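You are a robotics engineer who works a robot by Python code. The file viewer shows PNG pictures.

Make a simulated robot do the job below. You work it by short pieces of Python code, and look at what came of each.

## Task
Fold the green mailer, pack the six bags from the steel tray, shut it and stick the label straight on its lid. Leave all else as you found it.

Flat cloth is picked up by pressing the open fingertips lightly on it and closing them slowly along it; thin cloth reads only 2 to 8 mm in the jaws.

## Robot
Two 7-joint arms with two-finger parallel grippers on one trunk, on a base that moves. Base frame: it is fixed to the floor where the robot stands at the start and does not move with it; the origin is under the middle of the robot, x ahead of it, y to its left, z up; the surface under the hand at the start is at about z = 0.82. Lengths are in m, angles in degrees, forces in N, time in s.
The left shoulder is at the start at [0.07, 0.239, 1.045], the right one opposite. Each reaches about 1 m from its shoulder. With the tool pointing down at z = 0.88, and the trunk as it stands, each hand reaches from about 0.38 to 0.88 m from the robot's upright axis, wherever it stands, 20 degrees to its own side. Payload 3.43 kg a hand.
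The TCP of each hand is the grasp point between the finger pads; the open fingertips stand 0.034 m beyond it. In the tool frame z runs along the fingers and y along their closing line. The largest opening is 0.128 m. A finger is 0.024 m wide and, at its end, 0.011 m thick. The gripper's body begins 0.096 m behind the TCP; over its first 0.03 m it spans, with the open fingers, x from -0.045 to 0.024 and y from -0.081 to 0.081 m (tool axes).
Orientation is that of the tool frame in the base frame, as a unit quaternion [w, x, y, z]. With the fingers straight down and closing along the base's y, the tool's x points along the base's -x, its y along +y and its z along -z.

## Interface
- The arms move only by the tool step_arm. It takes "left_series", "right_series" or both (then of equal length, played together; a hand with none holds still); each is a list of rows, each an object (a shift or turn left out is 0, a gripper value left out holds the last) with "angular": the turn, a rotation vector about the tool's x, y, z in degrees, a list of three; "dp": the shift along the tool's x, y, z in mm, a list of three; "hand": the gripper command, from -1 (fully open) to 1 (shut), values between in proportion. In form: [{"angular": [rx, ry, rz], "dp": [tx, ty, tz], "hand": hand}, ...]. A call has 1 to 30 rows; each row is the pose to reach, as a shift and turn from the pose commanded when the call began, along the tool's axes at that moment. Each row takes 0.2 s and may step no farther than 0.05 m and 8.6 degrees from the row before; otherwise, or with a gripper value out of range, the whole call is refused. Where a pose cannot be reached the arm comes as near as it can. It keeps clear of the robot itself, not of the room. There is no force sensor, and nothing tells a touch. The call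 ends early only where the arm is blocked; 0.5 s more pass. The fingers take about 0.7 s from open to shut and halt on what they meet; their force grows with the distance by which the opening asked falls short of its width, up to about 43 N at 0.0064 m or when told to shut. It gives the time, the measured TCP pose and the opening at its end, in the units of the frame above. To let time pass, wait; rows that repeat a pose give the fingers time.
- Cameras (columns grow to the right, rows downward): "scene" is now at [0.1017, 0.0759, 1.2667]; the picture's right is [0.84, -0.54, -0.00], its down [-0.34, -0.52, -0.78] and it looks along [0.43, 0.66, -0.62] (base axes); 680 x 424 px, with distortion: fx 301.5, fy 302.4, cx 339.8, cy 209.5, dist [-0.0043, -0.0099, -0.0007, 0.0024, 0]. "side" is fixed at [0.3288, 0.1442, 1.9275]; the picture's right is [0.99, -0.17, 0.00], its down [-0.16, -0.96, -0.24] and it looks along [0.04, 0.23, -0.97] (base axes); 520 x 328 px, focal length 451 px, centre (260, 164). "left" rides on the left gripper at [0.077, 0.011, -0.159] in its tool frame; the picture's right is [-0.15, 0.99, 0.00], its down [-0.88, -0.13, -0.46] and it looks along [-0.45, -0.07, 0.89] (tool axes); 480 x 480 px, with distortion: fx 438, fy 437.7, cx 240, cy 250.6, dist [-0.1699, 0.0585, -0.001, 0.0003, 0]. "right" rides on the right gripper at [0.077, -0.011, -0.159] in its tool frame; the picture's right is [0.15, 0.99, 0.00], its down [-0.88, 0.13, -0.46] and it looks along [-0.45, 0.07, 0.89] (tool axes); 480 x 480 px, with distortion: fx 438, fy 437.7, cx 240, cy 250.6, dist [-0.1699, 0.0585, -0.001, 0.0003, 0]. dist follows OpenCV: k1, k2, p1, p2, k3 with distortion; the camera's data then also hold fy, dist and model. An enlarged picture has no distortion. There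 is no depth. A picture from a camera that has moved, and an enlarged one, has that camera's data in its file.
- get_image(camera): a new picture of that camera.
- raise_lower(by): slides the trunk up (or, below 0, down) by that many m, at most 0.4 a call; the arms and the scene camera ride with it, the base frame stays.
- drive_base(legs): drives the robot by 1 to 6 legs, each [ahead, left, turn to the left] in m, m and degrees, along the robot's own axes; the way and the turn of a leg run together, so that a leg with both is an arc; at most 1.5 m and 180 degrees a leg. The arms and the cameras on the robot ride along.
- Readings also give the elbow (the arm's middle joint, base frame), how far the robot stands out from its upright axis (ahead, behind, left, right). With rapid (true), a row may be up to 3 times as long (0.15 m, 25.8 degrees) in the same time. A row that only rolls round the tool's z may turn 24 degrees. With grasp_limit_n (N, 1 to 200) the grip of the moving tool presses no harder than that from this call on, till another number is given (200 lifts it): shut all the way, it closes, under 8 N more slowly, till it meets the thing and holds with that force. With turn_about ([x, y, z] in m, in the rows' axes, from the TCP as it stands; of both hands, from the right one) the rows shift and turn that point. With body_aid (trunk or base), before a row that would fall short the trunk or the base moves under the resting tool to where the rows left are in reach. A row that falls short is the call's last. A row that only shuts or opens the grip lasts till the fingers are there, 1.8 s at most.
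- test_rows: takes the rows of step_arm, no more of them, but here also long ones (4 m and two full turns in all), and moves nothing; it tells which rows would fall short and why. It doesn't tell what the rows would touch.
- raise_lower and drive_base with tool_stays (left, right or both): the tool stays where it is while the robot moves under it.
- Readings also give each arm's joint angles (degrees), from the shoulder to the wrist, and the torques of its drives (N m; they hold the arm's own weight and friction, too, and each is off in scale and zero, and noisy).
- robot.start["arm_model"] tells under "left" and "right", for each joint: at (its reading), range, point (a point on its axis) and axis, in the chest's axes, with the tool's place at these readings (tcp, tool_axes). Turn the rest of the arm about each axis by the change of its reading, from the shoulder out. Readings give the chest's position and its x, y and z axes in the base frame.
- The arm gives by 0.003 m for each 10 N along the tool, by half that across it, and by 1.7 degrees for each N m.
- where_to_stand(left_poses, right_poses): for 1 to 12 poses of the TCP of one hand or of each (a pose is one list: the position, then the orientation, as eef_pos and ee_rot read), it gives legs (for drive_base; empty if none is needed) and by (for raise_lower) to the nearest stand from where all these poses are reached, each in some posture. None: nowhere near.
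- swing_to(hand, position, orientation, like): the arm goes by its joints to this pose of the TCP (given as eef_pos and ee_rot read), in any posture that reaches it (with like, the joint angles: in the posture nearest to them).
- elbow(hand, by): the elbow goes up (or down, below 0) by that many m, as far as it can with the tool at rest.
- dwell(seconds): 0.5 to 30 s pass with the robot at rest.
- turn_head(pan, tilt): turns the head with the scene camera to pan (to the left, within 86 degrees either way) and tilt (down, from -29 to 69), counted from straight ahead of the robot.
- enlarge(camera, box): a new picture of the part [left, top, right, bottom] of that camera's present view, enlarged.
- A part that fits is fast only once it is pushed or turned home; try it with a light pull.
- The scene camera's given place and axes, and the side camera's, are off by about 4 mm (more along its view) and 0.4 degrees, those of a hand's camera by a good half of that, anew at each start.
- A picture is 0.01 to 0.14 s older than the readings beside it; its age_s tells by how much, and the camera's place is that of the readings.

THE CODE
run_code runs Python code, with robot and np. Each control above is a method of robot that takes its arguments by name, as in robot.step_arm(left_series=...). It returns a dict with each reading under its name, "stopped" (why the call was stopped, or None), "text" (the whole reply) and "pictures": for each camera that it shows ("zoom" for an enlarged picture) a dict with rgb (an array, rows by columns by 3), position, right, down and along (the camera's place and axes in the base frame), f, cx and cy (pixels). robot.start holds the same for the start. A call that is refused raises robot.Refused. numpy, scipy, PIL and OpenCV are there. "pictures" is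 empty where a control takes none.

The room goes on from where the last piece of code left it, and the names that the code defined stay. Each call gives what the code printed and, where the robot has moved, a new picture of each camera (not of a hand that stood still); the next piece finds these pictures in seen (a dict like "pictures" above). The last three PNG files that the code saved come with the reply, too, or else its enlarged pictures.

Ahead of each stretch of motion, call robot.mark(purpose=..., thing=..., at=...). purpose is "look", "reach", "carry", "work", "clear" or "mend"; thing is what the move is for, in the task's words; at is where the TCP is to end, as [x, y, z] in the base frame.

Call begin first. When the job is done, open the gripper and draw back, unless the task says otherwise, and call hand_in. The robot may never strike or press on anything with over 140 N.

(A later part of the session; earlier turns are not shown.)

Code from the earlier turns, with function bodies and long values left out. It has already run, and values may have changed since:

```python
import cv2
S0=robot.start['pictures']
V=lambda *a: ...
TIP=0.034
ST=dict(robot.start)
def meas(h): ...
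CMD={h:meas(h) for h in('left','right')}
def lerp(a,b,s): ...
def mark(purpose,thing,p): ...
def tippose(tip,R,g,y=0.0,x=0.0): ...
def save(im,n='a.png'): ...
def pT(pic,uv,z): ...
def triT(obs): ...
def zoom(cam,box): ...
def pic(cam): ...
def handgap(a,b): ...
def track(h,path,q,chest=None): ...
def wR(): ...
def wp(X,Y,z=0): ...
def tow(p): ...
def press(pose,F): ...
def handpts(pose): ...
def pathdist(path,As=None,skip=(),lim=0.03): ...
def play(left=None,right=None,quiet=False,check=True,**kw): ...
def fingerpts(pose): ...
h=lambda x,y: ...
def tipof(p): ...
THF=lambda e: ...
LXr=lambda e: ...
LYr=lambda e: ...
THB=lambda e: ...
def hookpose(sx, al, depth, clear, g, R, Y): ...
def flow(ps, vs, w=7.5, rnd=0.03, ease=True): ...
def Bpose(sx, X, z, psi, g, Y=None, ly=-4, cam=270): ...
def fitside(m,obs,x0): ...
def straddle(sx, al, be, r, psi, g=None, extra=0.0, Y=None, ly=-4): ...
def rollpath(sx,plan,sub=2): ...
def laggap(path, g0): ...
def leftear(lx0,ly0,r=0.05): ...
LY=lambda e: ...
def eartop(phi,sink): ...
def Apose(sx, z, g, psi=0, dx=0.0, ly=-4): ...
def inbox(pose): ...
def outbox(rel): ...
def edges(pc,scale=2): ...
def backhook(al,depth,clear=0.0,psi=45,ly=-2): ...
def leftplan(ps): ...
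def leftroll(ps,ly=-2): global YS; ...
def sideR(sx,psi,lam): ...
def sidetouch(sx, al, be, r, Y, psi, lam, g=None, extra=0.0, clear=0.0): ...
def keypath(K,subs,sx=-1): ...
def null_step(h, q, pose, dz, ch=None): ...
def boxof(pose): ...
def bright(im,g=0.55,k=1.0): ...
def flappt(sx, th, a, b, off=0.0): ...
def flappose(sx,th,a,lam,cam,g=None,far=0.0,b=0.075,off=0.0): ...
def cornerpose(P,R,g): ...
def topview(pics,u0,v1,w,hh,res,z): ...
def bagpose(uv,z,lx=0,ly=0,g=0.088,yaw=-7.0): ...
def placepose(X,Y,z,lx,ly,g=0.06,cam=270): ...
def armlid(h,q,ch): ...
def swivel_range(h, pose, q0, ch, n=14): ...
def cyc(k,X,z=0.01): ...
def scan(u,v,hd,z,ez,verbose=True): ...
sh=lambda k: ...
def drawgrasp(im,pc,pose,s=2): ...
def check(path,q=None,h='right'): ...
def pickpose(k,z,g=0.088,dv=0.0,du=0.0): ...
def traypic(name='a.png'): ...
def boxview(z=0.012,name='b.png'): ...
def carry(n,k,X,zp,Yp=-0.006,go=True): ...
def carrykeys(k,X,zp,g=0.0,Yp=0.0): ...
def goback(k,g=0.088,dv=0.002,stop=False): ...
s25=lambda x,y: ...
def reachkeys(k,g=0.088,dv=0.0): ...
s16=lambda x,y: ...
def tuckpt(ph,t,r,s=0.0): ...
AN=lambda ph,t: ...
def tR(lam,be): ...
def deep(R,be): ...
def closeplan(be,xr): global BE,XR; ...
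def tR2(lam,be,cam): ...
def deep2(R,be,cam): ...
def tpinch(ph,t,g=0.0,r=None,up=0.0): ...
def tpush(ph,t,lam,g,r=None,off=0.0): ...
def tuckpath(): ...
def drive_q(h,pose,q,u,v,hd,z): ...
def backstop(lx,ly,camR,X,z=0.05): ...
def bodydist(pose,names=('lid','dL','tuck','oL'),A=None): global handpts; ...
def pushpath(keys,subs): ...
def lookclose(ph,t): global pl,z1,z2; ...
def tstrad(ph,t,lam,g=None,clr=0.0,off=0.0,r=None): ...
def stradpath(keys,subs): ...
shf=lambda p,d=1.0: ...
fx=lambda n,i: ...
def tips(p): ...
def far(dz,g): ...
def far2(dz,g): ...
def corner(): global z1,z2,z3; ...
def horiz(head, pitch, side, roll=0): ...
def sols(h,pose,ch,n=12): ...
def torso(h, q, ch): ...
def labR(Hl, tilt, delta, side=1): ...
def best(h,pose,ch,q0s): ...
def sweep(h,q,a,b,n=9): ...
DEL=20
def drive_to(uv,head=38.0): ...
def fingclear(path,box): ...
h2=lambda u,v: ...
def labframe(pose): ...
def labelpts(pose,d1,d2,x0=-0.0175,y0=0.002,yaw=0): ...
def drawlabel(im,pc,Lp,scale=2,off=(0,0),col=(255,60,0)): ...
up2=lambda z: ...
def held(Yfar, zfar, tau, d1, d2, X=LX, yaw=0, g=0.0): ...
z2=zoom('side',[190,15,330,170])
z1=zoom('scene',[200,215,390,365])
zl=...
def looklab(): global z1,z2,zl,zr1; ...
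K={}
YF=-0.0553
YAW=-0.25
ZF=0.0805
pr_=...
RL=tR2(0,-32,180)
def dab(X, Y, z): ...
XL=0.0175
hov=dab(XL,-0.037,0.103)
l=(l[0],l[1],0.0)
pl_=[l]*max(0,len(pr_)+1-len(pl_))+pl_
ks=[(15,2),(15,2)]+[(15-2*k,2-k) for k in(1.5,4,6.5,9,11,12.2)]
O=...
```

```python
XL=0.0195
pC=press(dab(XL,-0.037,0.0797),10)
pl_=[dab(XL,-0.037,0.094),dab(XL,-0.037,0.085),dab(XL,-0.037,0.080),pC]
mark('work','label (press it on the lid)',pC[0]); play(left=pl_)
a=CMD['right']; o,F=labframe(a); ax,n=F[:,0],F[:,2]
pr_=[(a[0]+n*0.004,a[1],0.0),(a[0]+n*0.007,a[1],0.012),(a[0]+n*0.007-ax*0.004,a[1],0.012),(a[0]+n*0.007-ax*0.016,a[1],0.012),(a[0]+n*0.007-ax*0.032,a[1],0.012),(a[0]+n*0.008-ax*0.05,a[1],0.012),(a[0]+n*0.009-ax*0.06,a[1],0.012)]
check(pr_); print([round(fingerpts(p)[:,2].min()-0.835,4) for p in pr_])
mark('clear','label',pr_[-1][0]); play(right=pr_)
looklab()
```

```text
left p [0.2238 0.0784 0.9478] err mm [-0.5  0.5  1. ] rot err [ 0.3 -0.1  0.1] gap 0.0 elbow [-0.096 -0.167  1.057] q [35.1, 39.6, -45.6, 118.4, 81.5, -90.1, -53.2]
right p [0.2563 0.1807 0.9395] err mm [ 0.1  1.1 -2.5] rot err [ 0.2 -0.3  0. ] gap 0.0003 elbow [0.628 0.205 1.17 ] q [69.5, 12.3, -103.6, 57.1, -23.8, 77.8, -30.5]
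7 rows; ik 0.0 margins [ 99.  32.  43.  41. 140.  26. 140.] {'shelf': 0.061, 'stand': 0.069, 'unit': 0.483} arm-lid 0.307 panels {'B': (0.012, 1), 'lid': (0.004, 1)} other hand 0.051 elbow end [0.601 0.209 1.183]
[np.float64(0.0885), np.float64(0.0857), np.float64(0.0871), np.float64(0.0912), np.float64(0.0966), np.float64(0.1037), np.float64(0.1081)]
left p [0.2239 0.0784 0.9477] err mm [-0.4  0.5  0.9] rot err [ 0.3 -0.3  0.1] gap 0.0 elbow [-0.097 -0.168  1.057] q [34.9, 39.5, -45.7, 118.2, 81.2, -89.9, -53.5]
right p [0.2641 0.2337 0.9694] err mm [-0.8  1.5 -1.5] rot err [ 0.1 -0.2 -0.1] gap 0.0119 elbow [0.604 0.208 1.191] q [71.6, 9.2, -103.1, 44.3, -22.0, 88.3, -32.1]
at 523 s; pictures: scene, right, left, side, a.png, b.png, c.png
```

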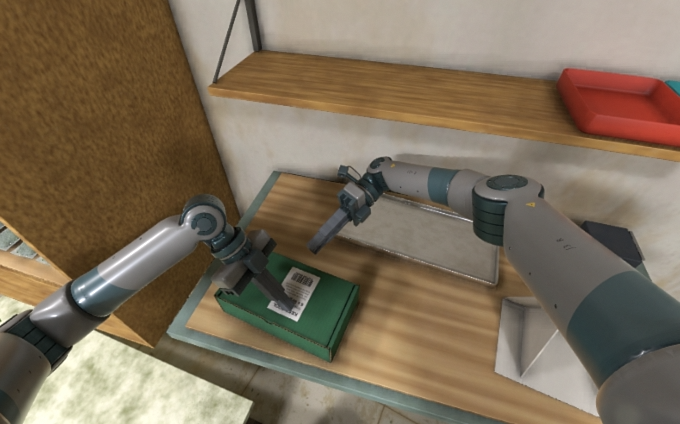

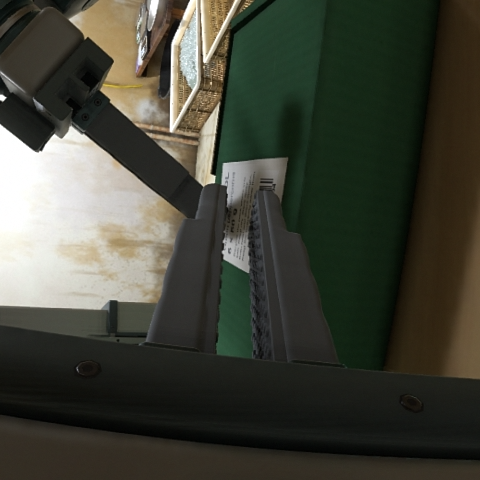

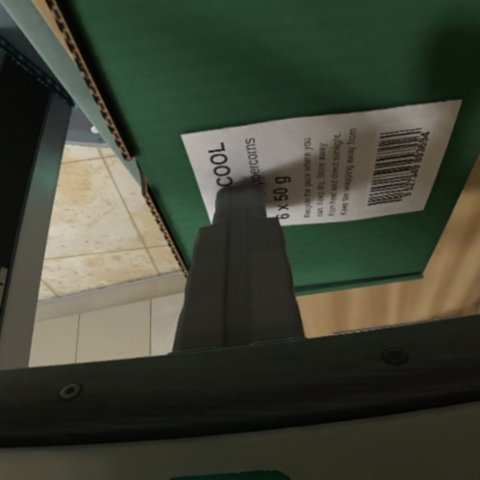

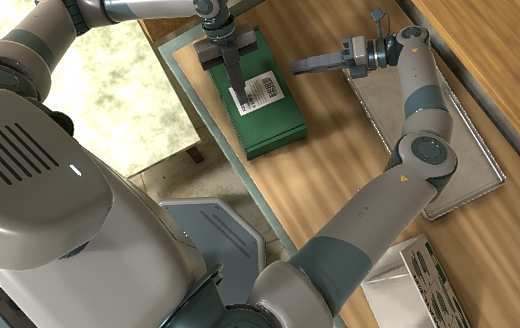

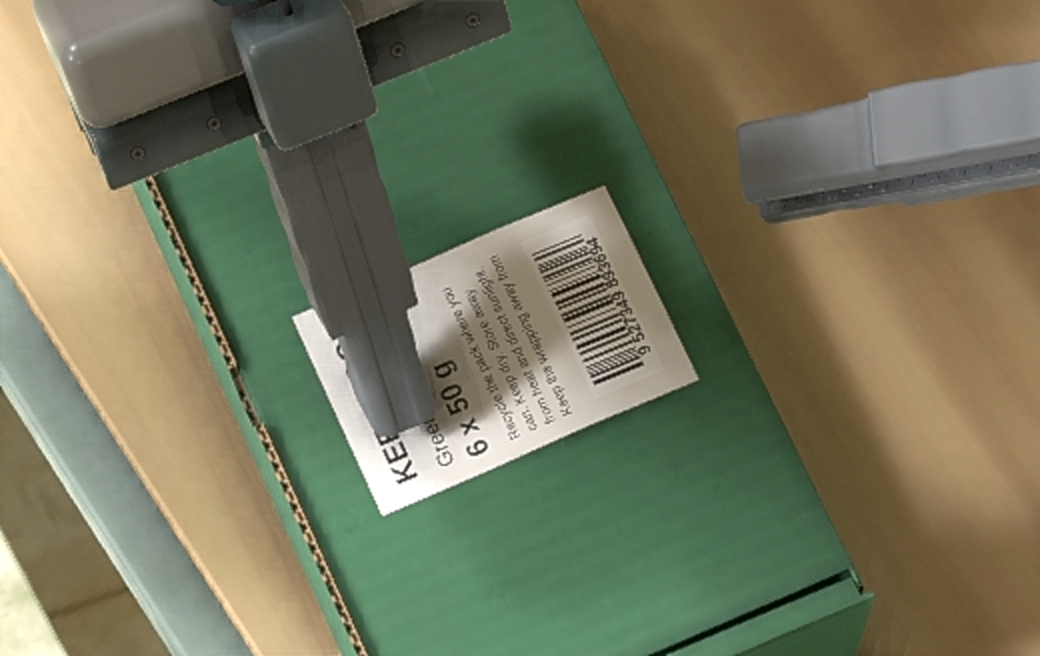

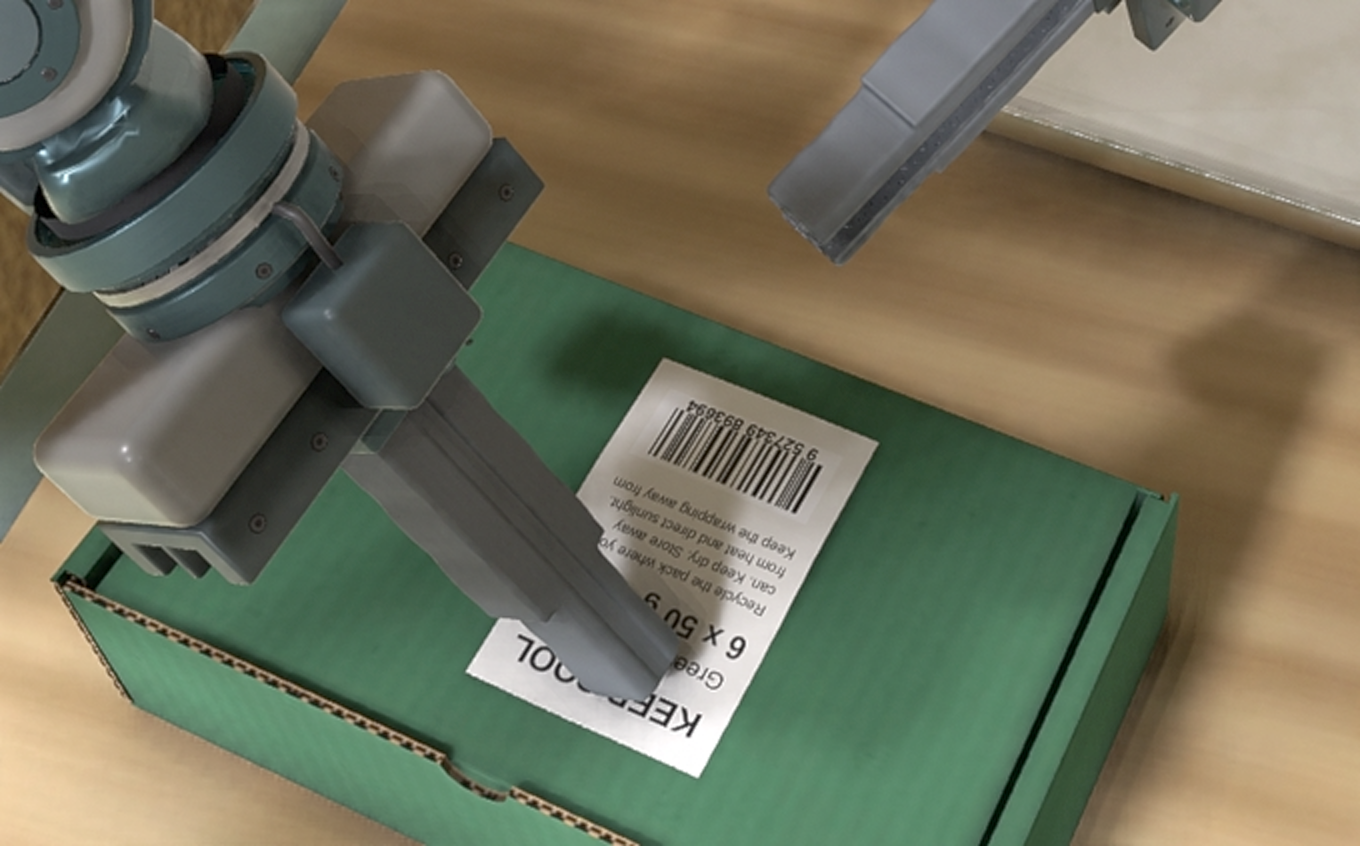

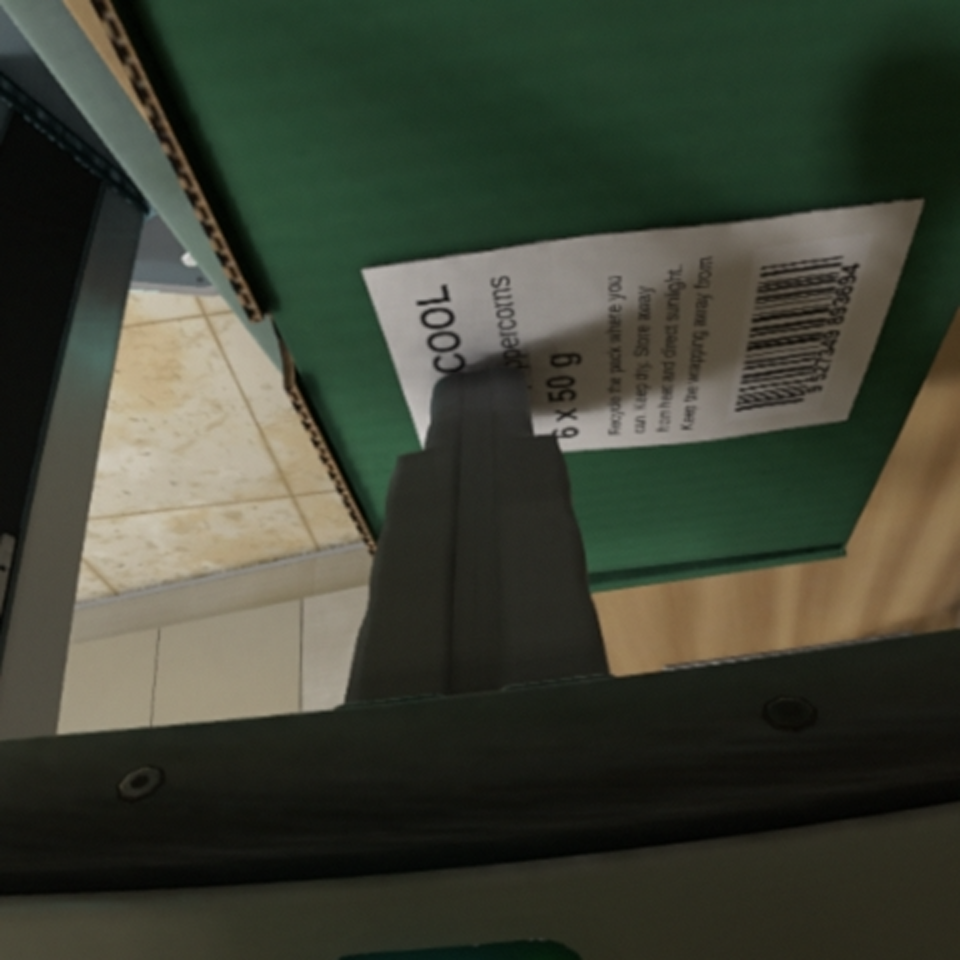

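```python
def hop(Y0,z0,Y1,z1_,F=12,X0=XL,X1=XL):
    P=press(dab(X1,Y1,z1_),F)
    return [dab(X0,Y0,z0+0.007),dab((X0+X1)/2,(Y0+Y1)/2,z1_+0.013),dab(X1,Y1,z1_+0.007),dab(X1,Y1,z1_+0.0005),P,P]
pl_=hop(-0.037,0.0785,0.0005,0.0795)
check(pl_,h='left'); mark('work','label (press it on the lid)',pl_[-1][0]); play(left=pl_)
print(tow(fingerpts(meas('left')))[:,2].min())
zB1=zoom('left',[150,60,480,390])
pl_=hop(0.0005,0.0795,0.038,0.0808)
check(pl_,h='left'); mark('work','label (press it on the lid)',pl_[-1][0]); play(left=pl_)
print(tow(fingerpts(meas('left')))[:,2].min())
zl=pic('left'); zr1=zoom('right',[170,130,350,310]); save(up2(zB1),'a.png'); save(up2(zl),'b.png'); save(bright(up2(zr1),0.7),'c.png')
```

```text
6 rows; ik 0.0 margins [102.  58. 100.  26.  81.  23. 116.] {'shelf': 0.175, 'stand': 0.451, 'unit': 0.165} arm-lid 0.156 panels {'lid': (0.002, 3)} other hand 0.067 elbow end [-0.076 -0.136  1.059]
left p [0.2296 0.1137 0.9488] err mm [-0.9 -1.2  2.7] rot err [ 0.3 -0.3  0.1] gap 0.0 elbow [-0.078 -0.138  1.062] q [38.4, 35.9, -46.7, 112.2, 81.2, -90.9, -55.1]
right p [0.264  0.2335 0.9695] err mm [-0.9  1.3 -1.4] rot err [ 0.3 -0.1 -0. ] gap 0.0119 elbow [0.604 0.208 1.191] q [71.7, 9.2, -103.1, 44.5, -22.0, 88.2, -32.1]
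0.07858002211677095
6 rows; ik 0.0 margins [105.  55.  99.  33.  82.  22. 114.] {'shelf': 0.14, 'stand': 0.445, 'unit': 0.162} arm-lid 0.151 panels {'lid': (0.0, 3)} other hand 0.03 elbow end [-0.059 -0.107  1.063]
left p [0.2367 0.1513 0.9512] err mm [ 0.3 -0.6  3.8] rot err [ 0.4 -0.2 -0.1] gap 0.0 elbow [-0.061 -0.112  1.064] q [41.7, 32.3, -47.7, 105.7, 81.0, -91.5, -57.3]
right p [0.2641 0.2335 0.9697] err mm [-0.8  1.3 -1.2] rot err [ 0.3 -0.1 -0. ] gap 0.0119 elbow [0.604 0.208 1.191] q [71.7, 9.2, -103.1, 44.5, -22.0, 88.2, -32.1]
0.08094773908562913
at 526 s; pictures: scene, left, side, a.png, b.png, c.png
```

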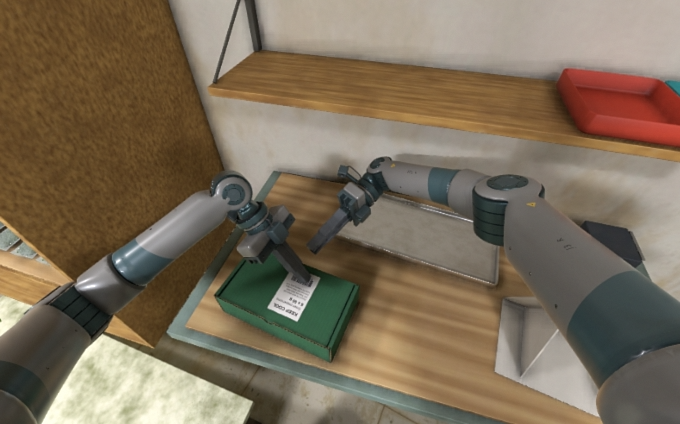

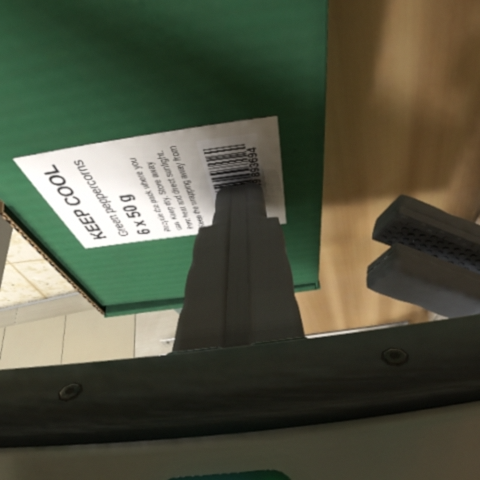

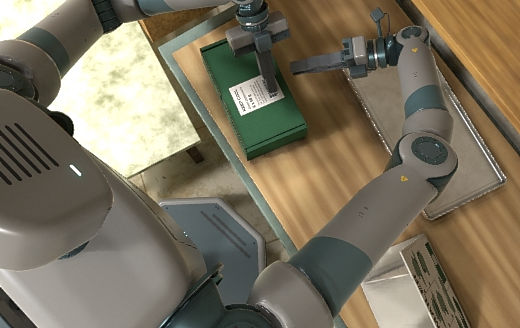

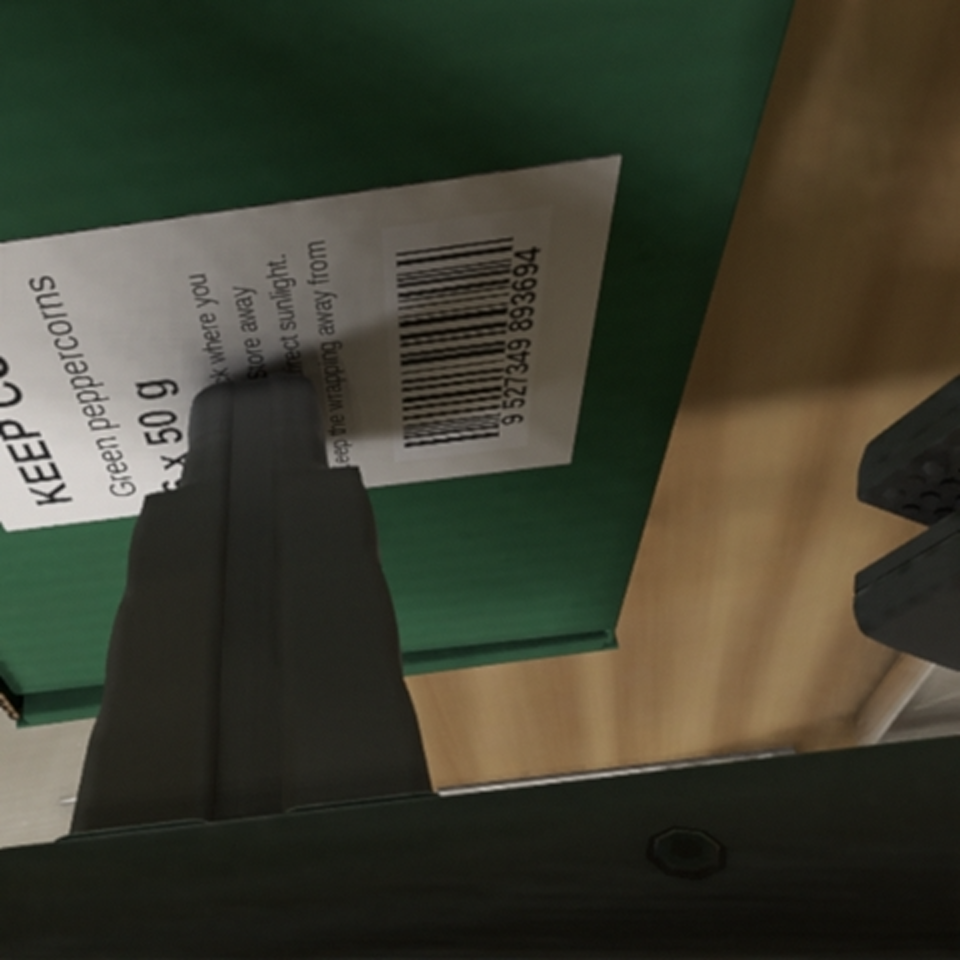

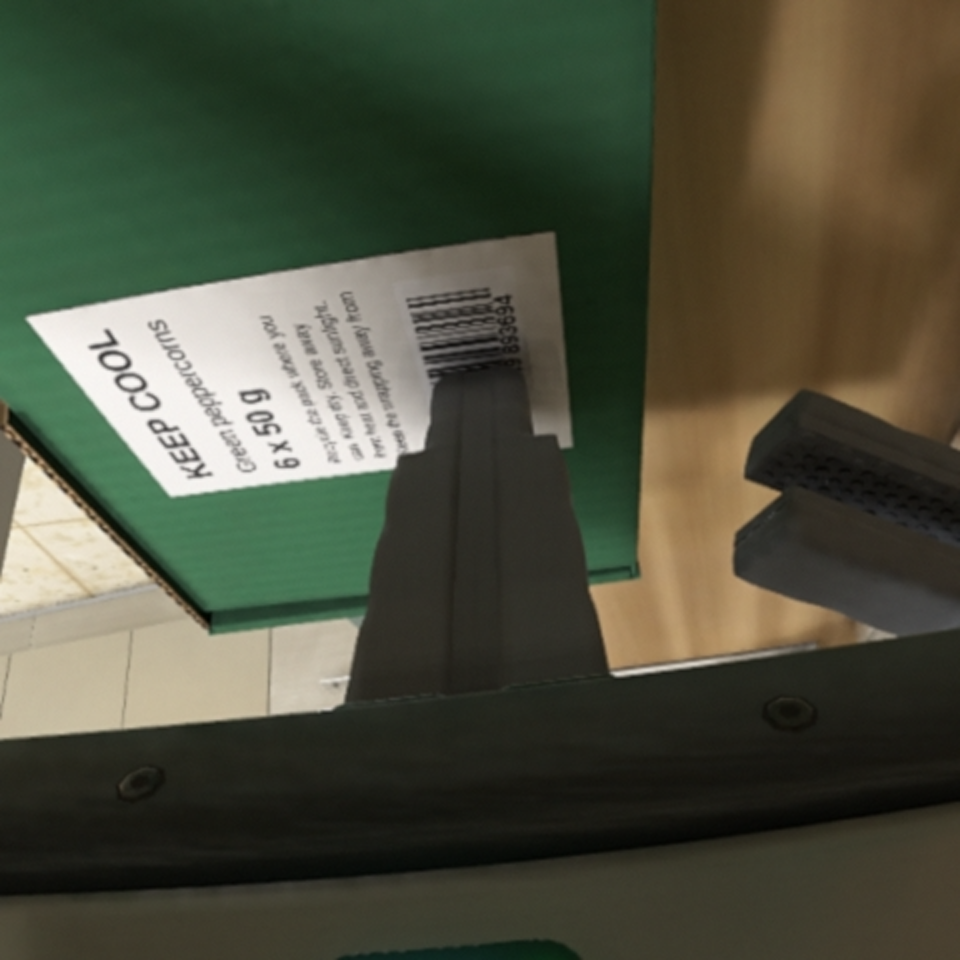

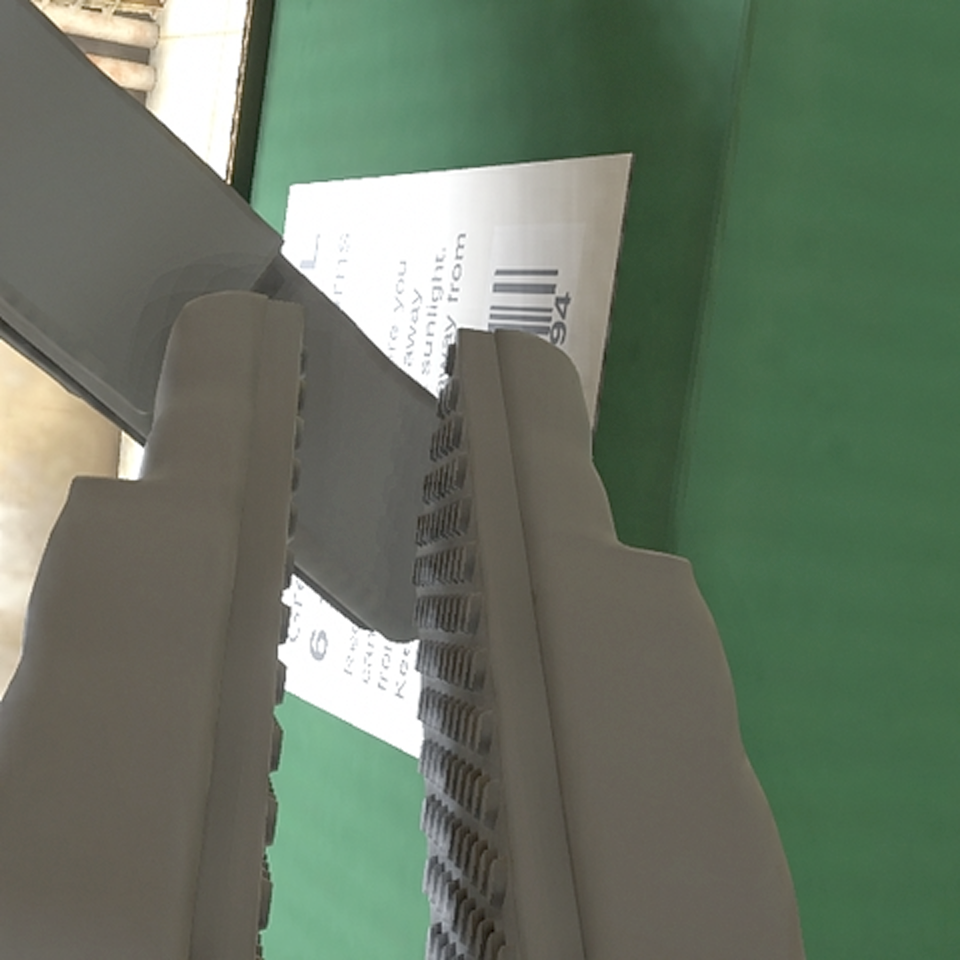

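```python
RL2=tR2(1.7,-32,180)
def dab2(X,Y,z,g):
    c=min([V(x,0,TIP) for x in(-.011,.011)],key=lambda q:(RL2@q)[2]); return (wp(X,Y,z)-RL2@c,RL2,g)
G=0.075; Z=0.0792
PA=press(dab2(0.044,0.001,Z,G),18); PB=press(dab2(-0.007,0.001,Z,G),18)
pl_=[dab(XL,0.038,0.088),dab2(0.026,0.027,Z+0.017,0.0),dab2(0.036,0.012,Z+0.018,0.04),dab2(0.044,0.002,Z+0.014,G),dab2(0.044,0.001,Z+0.007,G),dab2(0.044,0.001,Z+0.001,G),PA,PA,
     dab2(0.044,0.001,Z+0.007,G),dab2(0.03,0.001,Z+0.014,G),dab2(0.006,0.001,Z+0.014,G),dab2(-0.007,0.001,Z+0.007,G),dab2(-0.007,0.001,Z+0.001,G),PB,PB]
a=CMD['right']; RF=tippose(V(0.39,0.28,1.02),labR(228,20,DEL),0.128)
pr_=flow([a,(a[0]+V(0.04,0.02,0.025),lerp(a,RF,0.25)[1],0.012),RF],[0.02,0.022,0.022],rnd=0.03)
pr_=[(p[0],p[1],0.012 if i<3 else min(0.128,0.012+0.03*(i-2))) for i,p in enumerate(pr_)]
q=check(pr_); check(pl_,h='left')
print([round(handgap(pl_[i],pr_[min(i,len(pr_)-1)]),3) for i in range(len(pl_))],[round(handpts(p)[0][:,2].min(),3) for p in pr_])
```

```text
10 rows; ik 0.0 margins [ 95.  34.  44.  44. 143.  28. 141.] {'shelf': 0.029, 'stand': 0.078, 'unit': 0.498} arm-lid 0.35 panels {} other hand 0.038 elbow end [0.852 0.188 1.236]
15 rows; ik 0.0 margins [104.  55.  99.  30.  81.  23. 112.] {'shelf': 0.14, 'stand': 0.426, 'unit': 0.161} arm-lid 0.15 panels {'lid': (0.0, 5)} other hand 0.03 elbow end [-0.09  -0.149  1.066]
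[0.036, 0.058, 0.066, 0.073, 0.079, 0.093, 0.111, 0.131, 0.148, 0.167, 0.187, 0.199, 0.2, 0.2, 0.2] [np.float64(0.93), np.float64(0.94), np.float64(0.948), np.float64(0.955), np.float64(0.95), np.float64(0.941), np.float64(0.934), np.float64(0.94), np.float64(0.945), np.float64(0.948)]
at 526 s; pictures: none, as the robot has not moved
```

```python
bestp=None
for tp_ in(V(0.42,0.24,1.0),V(0.44,0.2,1.0),V(0.4,0.24,0.99)):
  for Hl in(220,232):
    for tl in(10,18):
      RF=tippose(tp_,labR(Hl,tl,DEL),0.128)
      p=flow([a,(a[0]+V(0.05,0.005,0.012),lerp(a,RF,0.25)[1],0.012),(RF[0],RF[1],0.012)],[0.02,0.022,0.022],rnd=0.03)
      p=[(x[0],x[1],0.012 if i<4 else min(0.128,0.012+0.035*(i-3))) for i,x in enumerate(p)]; p[-1]=RF
      Q,e,mg,cl=track('right',p,np.array(ST['right_joint angles'])); pd=min([v[0] for v in pathdist(p,lim=1).values()]); zl=min(handpts(x)[0][:,2].min() for x in p)
      sc=min(cl['shelf'],cl['stand'],pd+0.02,zl-0.86)
      if e<0.002 and (bestp is None or sc>bestp[0]): bestp=(sc,p,tp_,Hl,tl,cl,pd,zl)
print(bestp[0],bestp[2:]); pr_=bestp[1]; check(pr_)
hg=[round(handgap(pl_[i],pr_[min(i,len(pr_)-1)]),3) for i in range(len(pl_))]; print(hg,[round(p[2],3) for p in pr_])
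if bestp[0]>0.045 and min(hg)>0.025:
    mark('work','label (press its corners down)',pl_[-1][0]); play(left=pl_,right=pr_)
    print(tow(fingerpts(meas('left')))[:,2].min()); looklab()
```

```text
0.054000000000000006 (array([0.42, 0.24, 1.  ]), 220, 10, {'unit': 0.501, 'shelf': 0.056, 'wall': 0.153, 'bench': 0.504, 'disp': 0.276, 'stand': 0.056}, 0.034, np.float64(0.9196073959978226))
10 rows; ik 0.0 margins [ 98.  34.  44.  45. 143.  28. 141.] {'shelf': 0.056, 'stand': 0.056, 'unit': 0.501} arm-lid 0.349 panels {} other hand 0.037 elbow end [0.908 0.143 1.197]
[0.035, 0.055, 0.06, 0.066, 0.085, 0.102, 0.12, 0.138, 0.156, 0.176, 0.196, 0.207, 0.207, 0.206, 0.206] [0.012, 0.012, 0.012, 0.012, 0.047, 0.082, 0.117, 0.128, 0.128, 0.128]
left p [0.2054 0.1172 0.9489] err mm [ 0.8 -1.4  4.7] rot err [ 0.  -0.1  0.1] gap 0.0751 elbow [-0.091 -0.151  1.066] q [37.8, 38.3, -44.9, 111.0, 82.3, -90.3, -59.1]
right p [0.4522 0.2519 1.0062] err mm [0.6 0.5 0.7] rot err [ 0.2 -0.2  0.2] gap 0.128 elbow [0.909 0.143 1.198] q [65.0, 51.5, -96.7, 90.0, -8.6, 51.5, -29.1]
0.07726186526902423
at 530 s; pictures: scene, right, left, side, a.png, b.png, c.png
```

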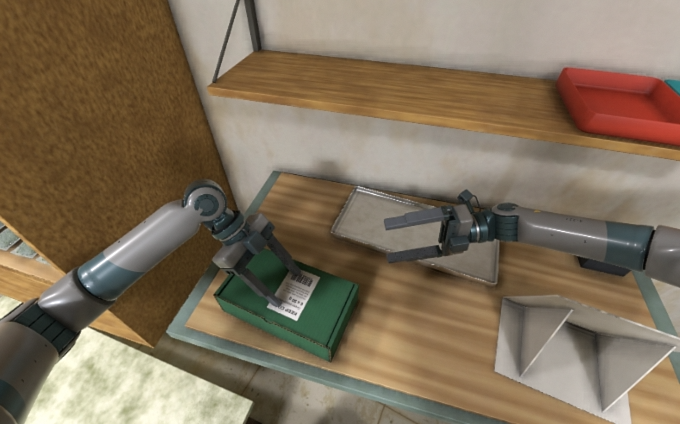

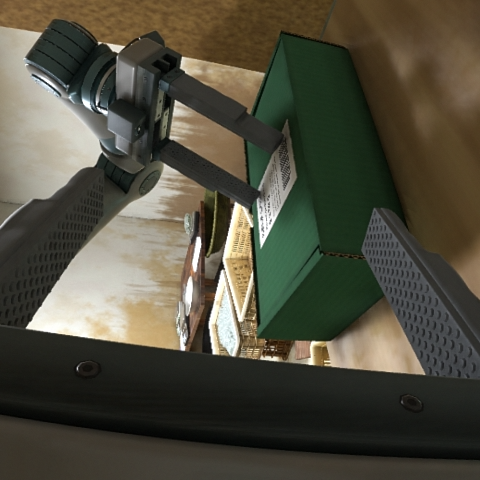

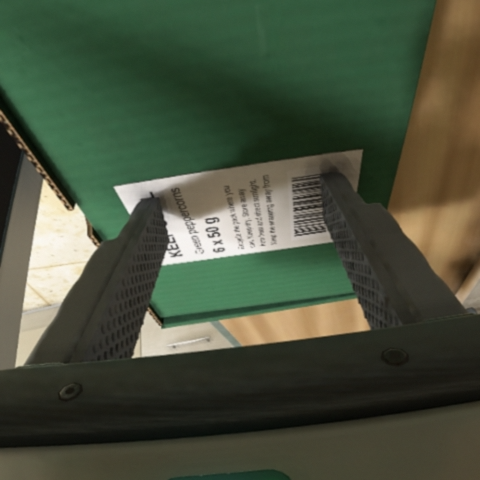

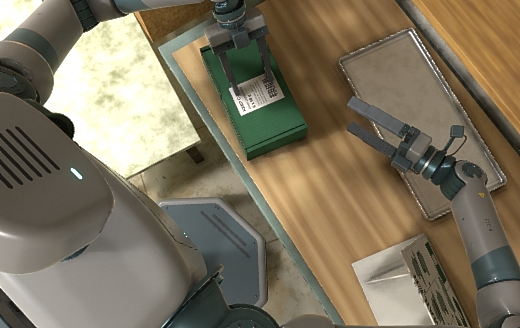

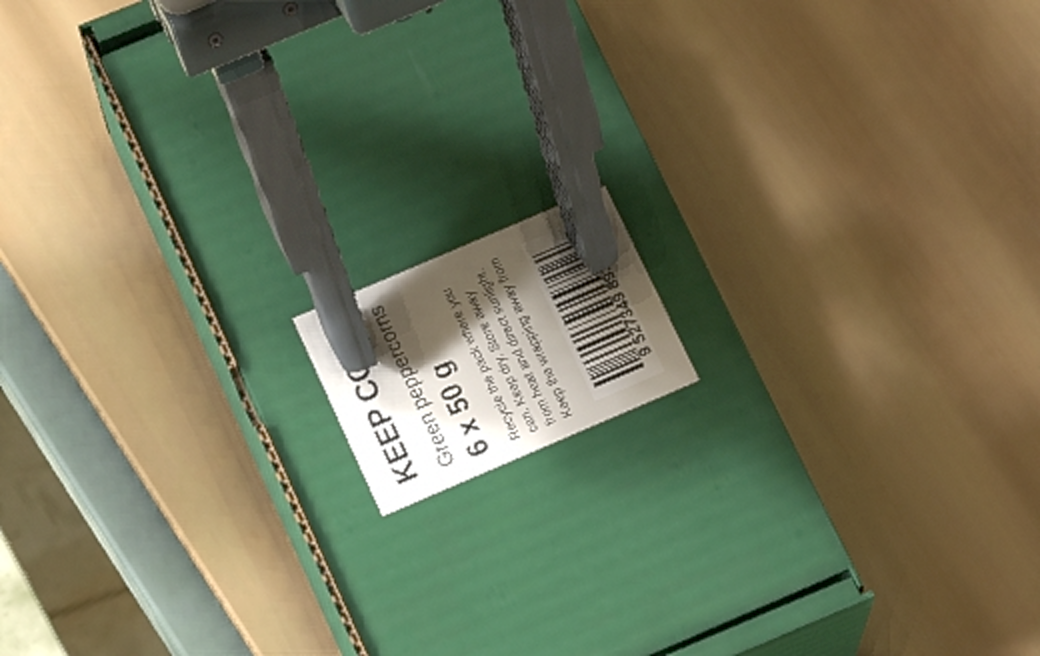

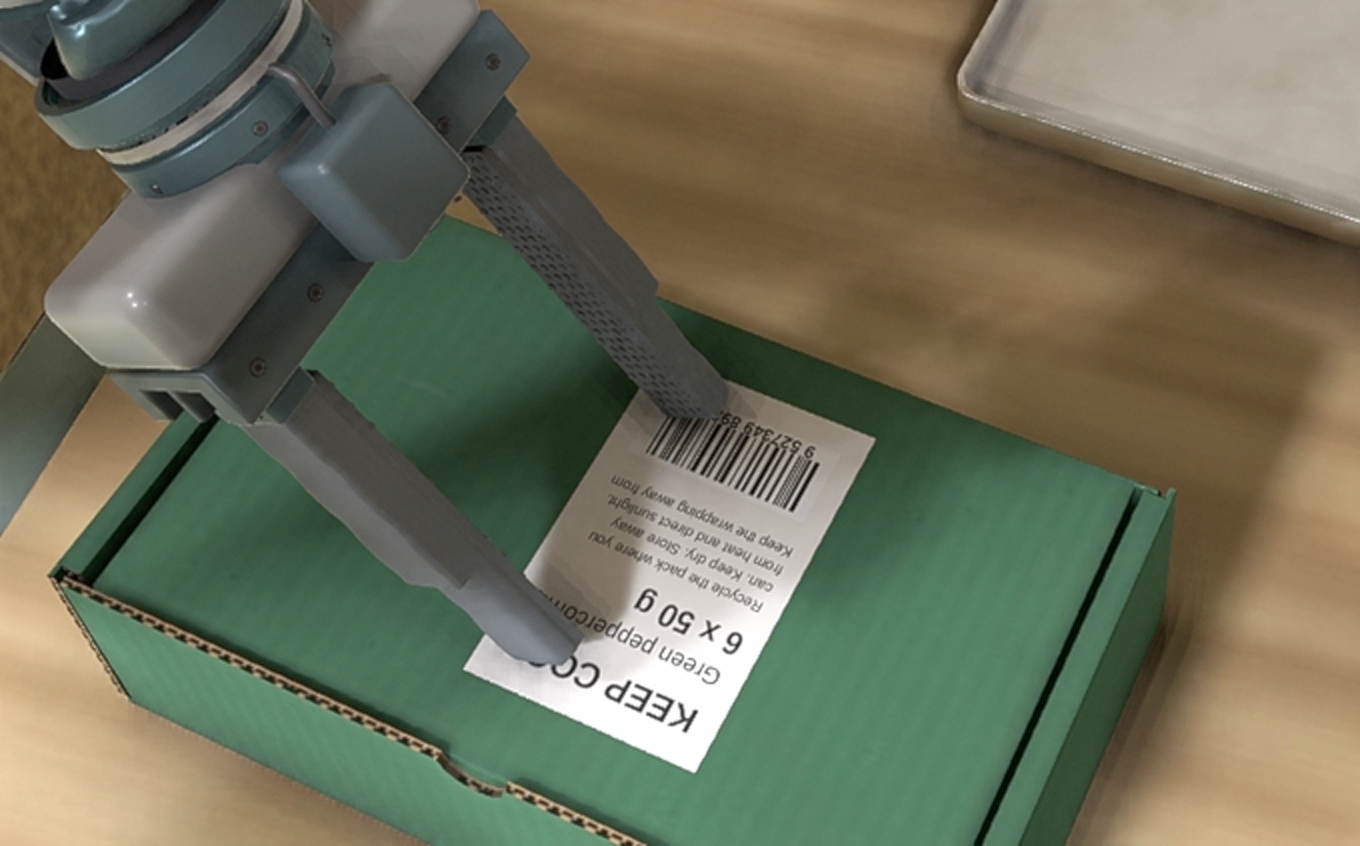

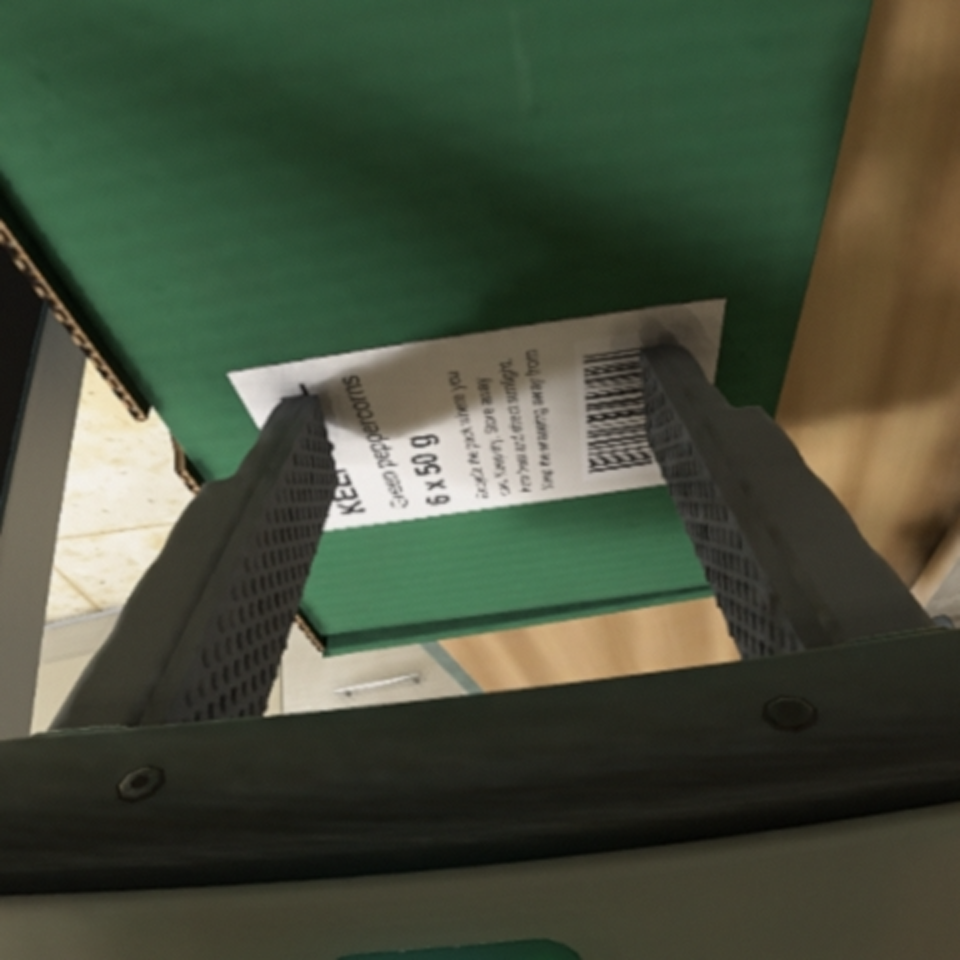

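```python
l=CMD['left']; l1=dab2(-0.008,0.001,Z+0.008,G); LF=tippose(wp(-0.09,-0.025,0.225),tR2(10,-42,180),0.128)
pl_=[l1]+flow([l1,(l1[0]+wR()@V(-0.01,0,0.04),l1[1],G),(LF[0],LF[1],G)],[0.025,0.03,0.03],rnd=0.03)
pl_=[(p[0],p[1],G if i<3 else min(0.128,G+0.03*(i-2))) for i,p in enumerate(pl_)]
q=check(pl_,h='left'); print(q.round(),[round(p[2],3) for p in pl_])
mark('clear','green mailer with its label',LF[0]); play(left=pl_)
z2=zoom('side',[190,15,330,170]); z1=zoom('scene',[205,230,375,370]); zr1=zoom('right',[150,10,430,350])
save(bright(up2(z2),0.8),'a.png'); save(bright(up2(z1),0.8),'b.png'); save(bright(up2(zr1),0.7),'c.png')
```

```text
8 rows; ik 0.0 margins [104.  61. 102.  32.  59.  22. 101.] {'shelf': 0.149, 'stand': 0.478, 'unit': 0.116} arm-lid 0.173 panels {'lid': (0.004, 0)} other hand 0.209 elbow end [-0.153 -0.198  1.131]
[ 40.  51. -29. 110. 105. -92. -71.] [0.075, 0.075, 0.075, 0.105, 0.128, 0.128, 0.128, 0.128]
left p [0.1032 0.1055 1.0831] err mm [ 0.3  0.3 -1.8] rot err [ 0.1 -0.3  0. ] gap 0.1281 elbow [-0.155 -0.2    1.133] q [39.6, 51.0, -29.5, 111.3, 104.6, -91.7, -69.8]
right p [0.4503 0.2513 1.0048] err mm [-1.3  0.  -0.7] rot err [ 0.2 -0.2  0.3] gap 0.128 elbow [0.909 0.142 1.202] q [65.0, 51.5, -96.7, 90.1, -8.6, 51.4, -29.1]
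at 532 s; pictures: scene, left, side, a.png, b.png, c.png
```

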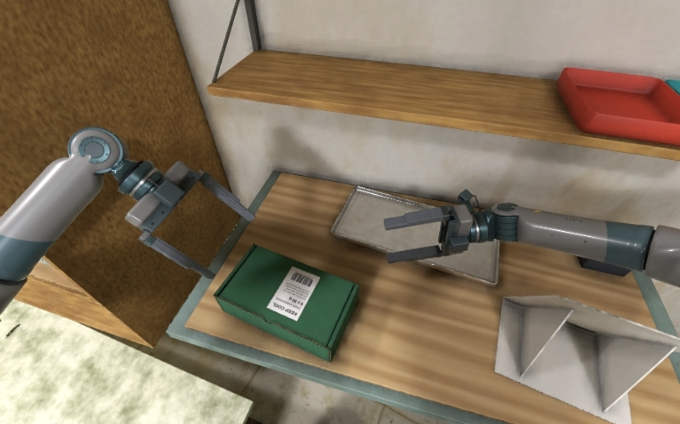

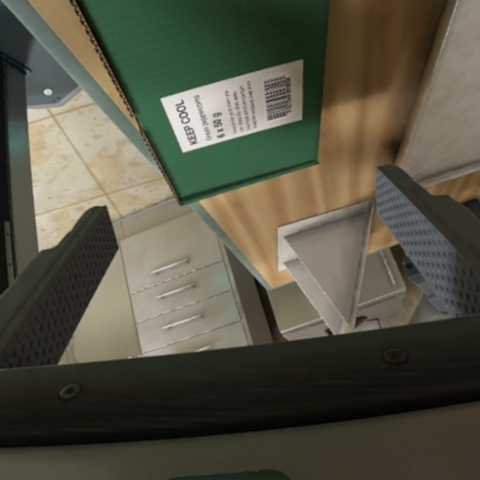

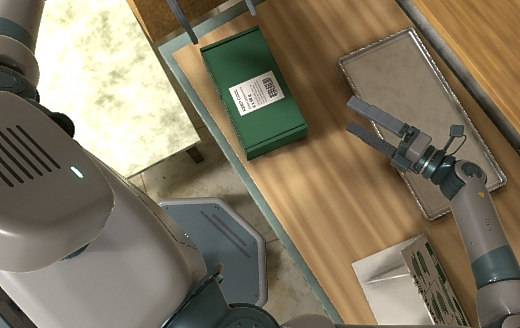

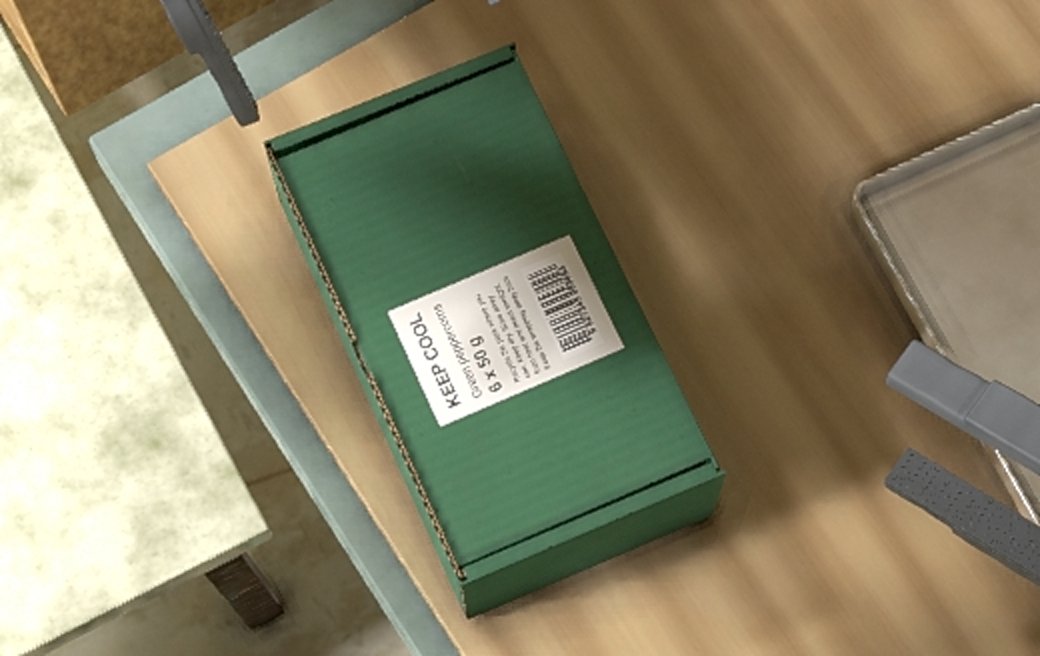

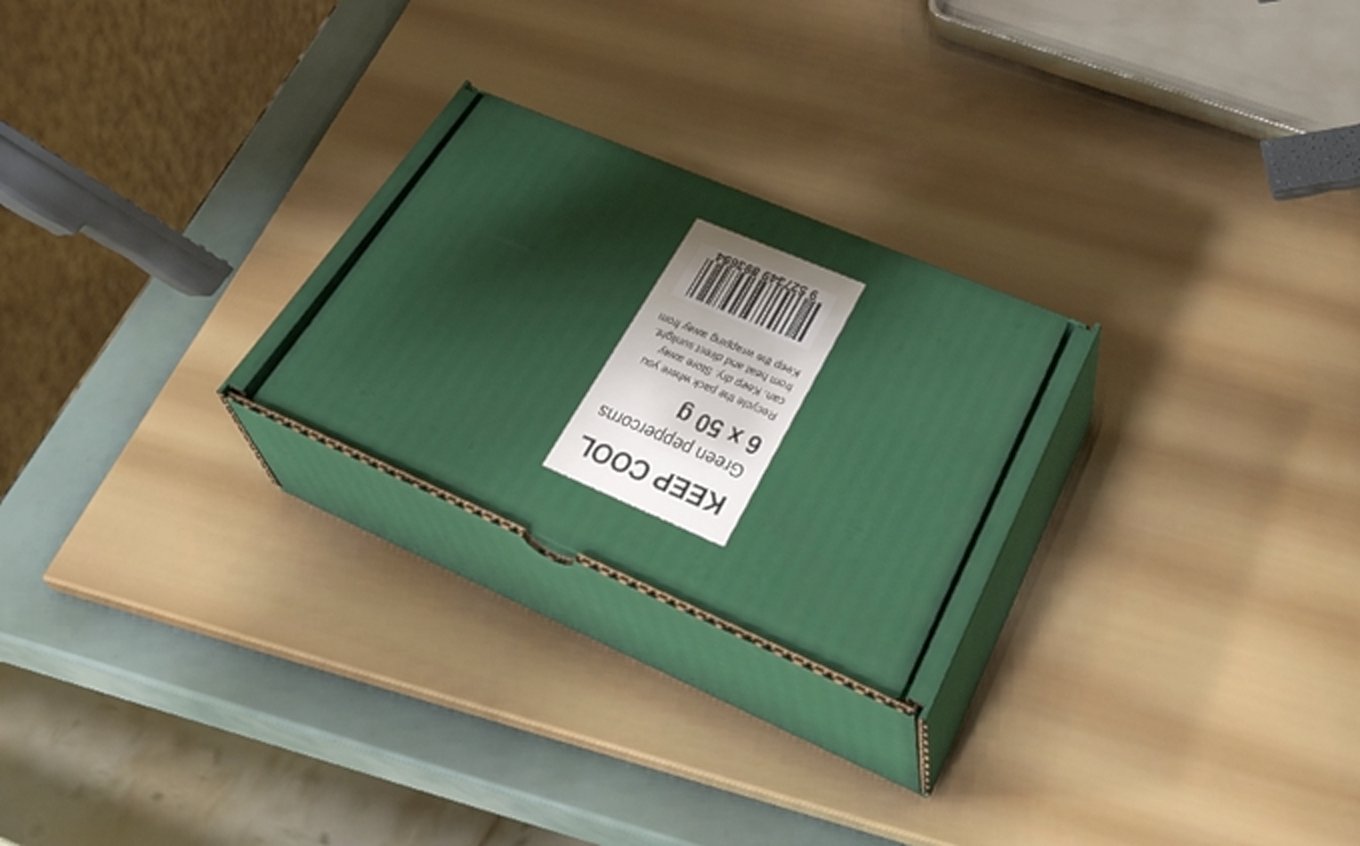

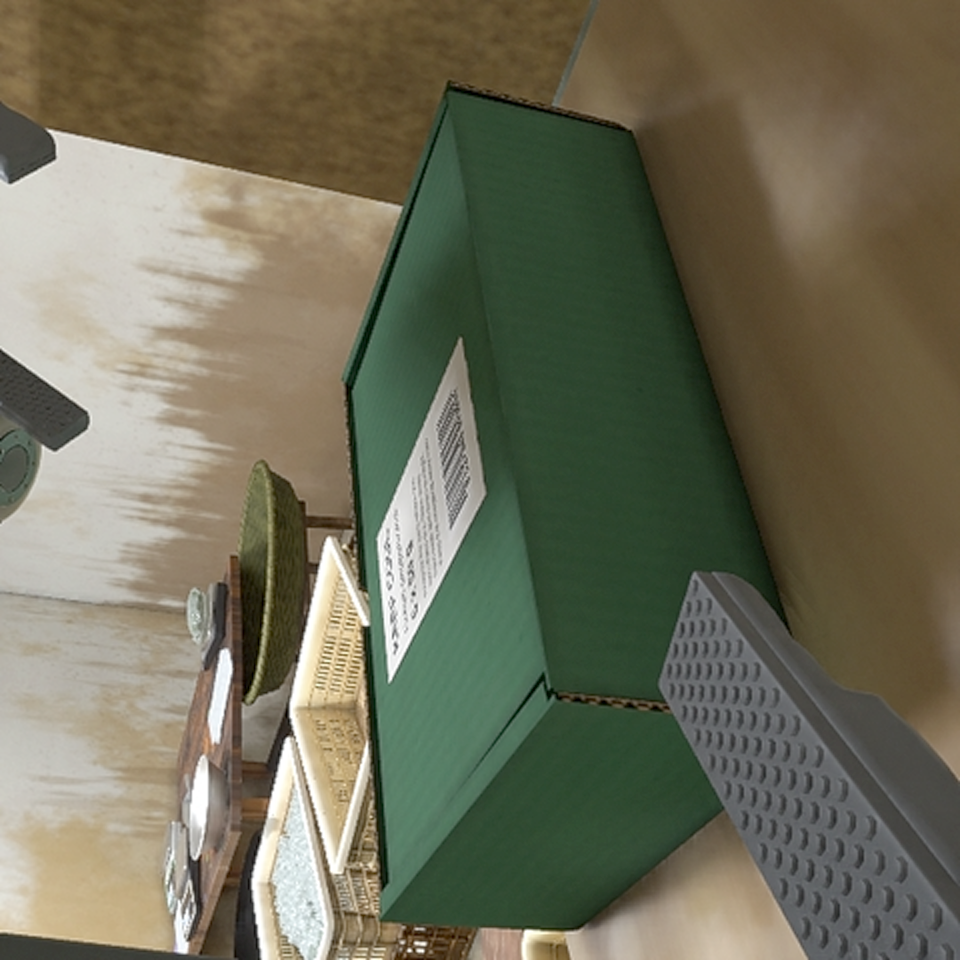

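```python
for z,lab,bx in((z2,[(388,310),(440,427),(624,347),(569,235)],[(264,144),(463,582),(724,472),(514,43)]),(z1,[(542,464),(724,546),(866,284),(697,219)],[(219,391),(925,719),(1101,324),(467,81)])):
    Lq=np.array([tow(pT(z,h2(*uv),0.835+h_)[0]) for uv,h_ in zip(lab,(0.0775,0.0775,0.0815,0.0815))]); Bq=np.array([tow(pT(z,h2(*uv),0.835+0.082)[0]) for uv in bx])
    def yw(Q):
        dx=Q[1]+Q[2]-Q[0]-Q[3]; dy=Q[2]+Q[3]-Q[0]-Q[1]; return np.degrees(np.arctan2(dx[1]-dy[0],dx[0]+dy[1]))
    print('label minus box heading',round(yw(Lq)-yw(Bq),2),'offset',(Lq.mean(0)-Bq.mean(0))[:2].round(4))
now=pic('side'); save(np.vstack([cv2.resize(S0['side']['rgb'],None,fx=1.6,fy=1.6),cv2.resize(now['rgb'],None,fx=1.6,fy=1.6)]),'a.png')
save(bright(up2(zoom('scene',[298,325,362,365])),0.7),'b.png'); save(bright(up2(zoom('scene',[200,270,264,320])),0.7),'c.png')
```

```text
label minus box heading -0.23 offset [0.017  0.0027]
label minus box heading -0.04 offset [0.0171 0.0027]
at 532 s; pictures: a.png, b.png, c.png
```

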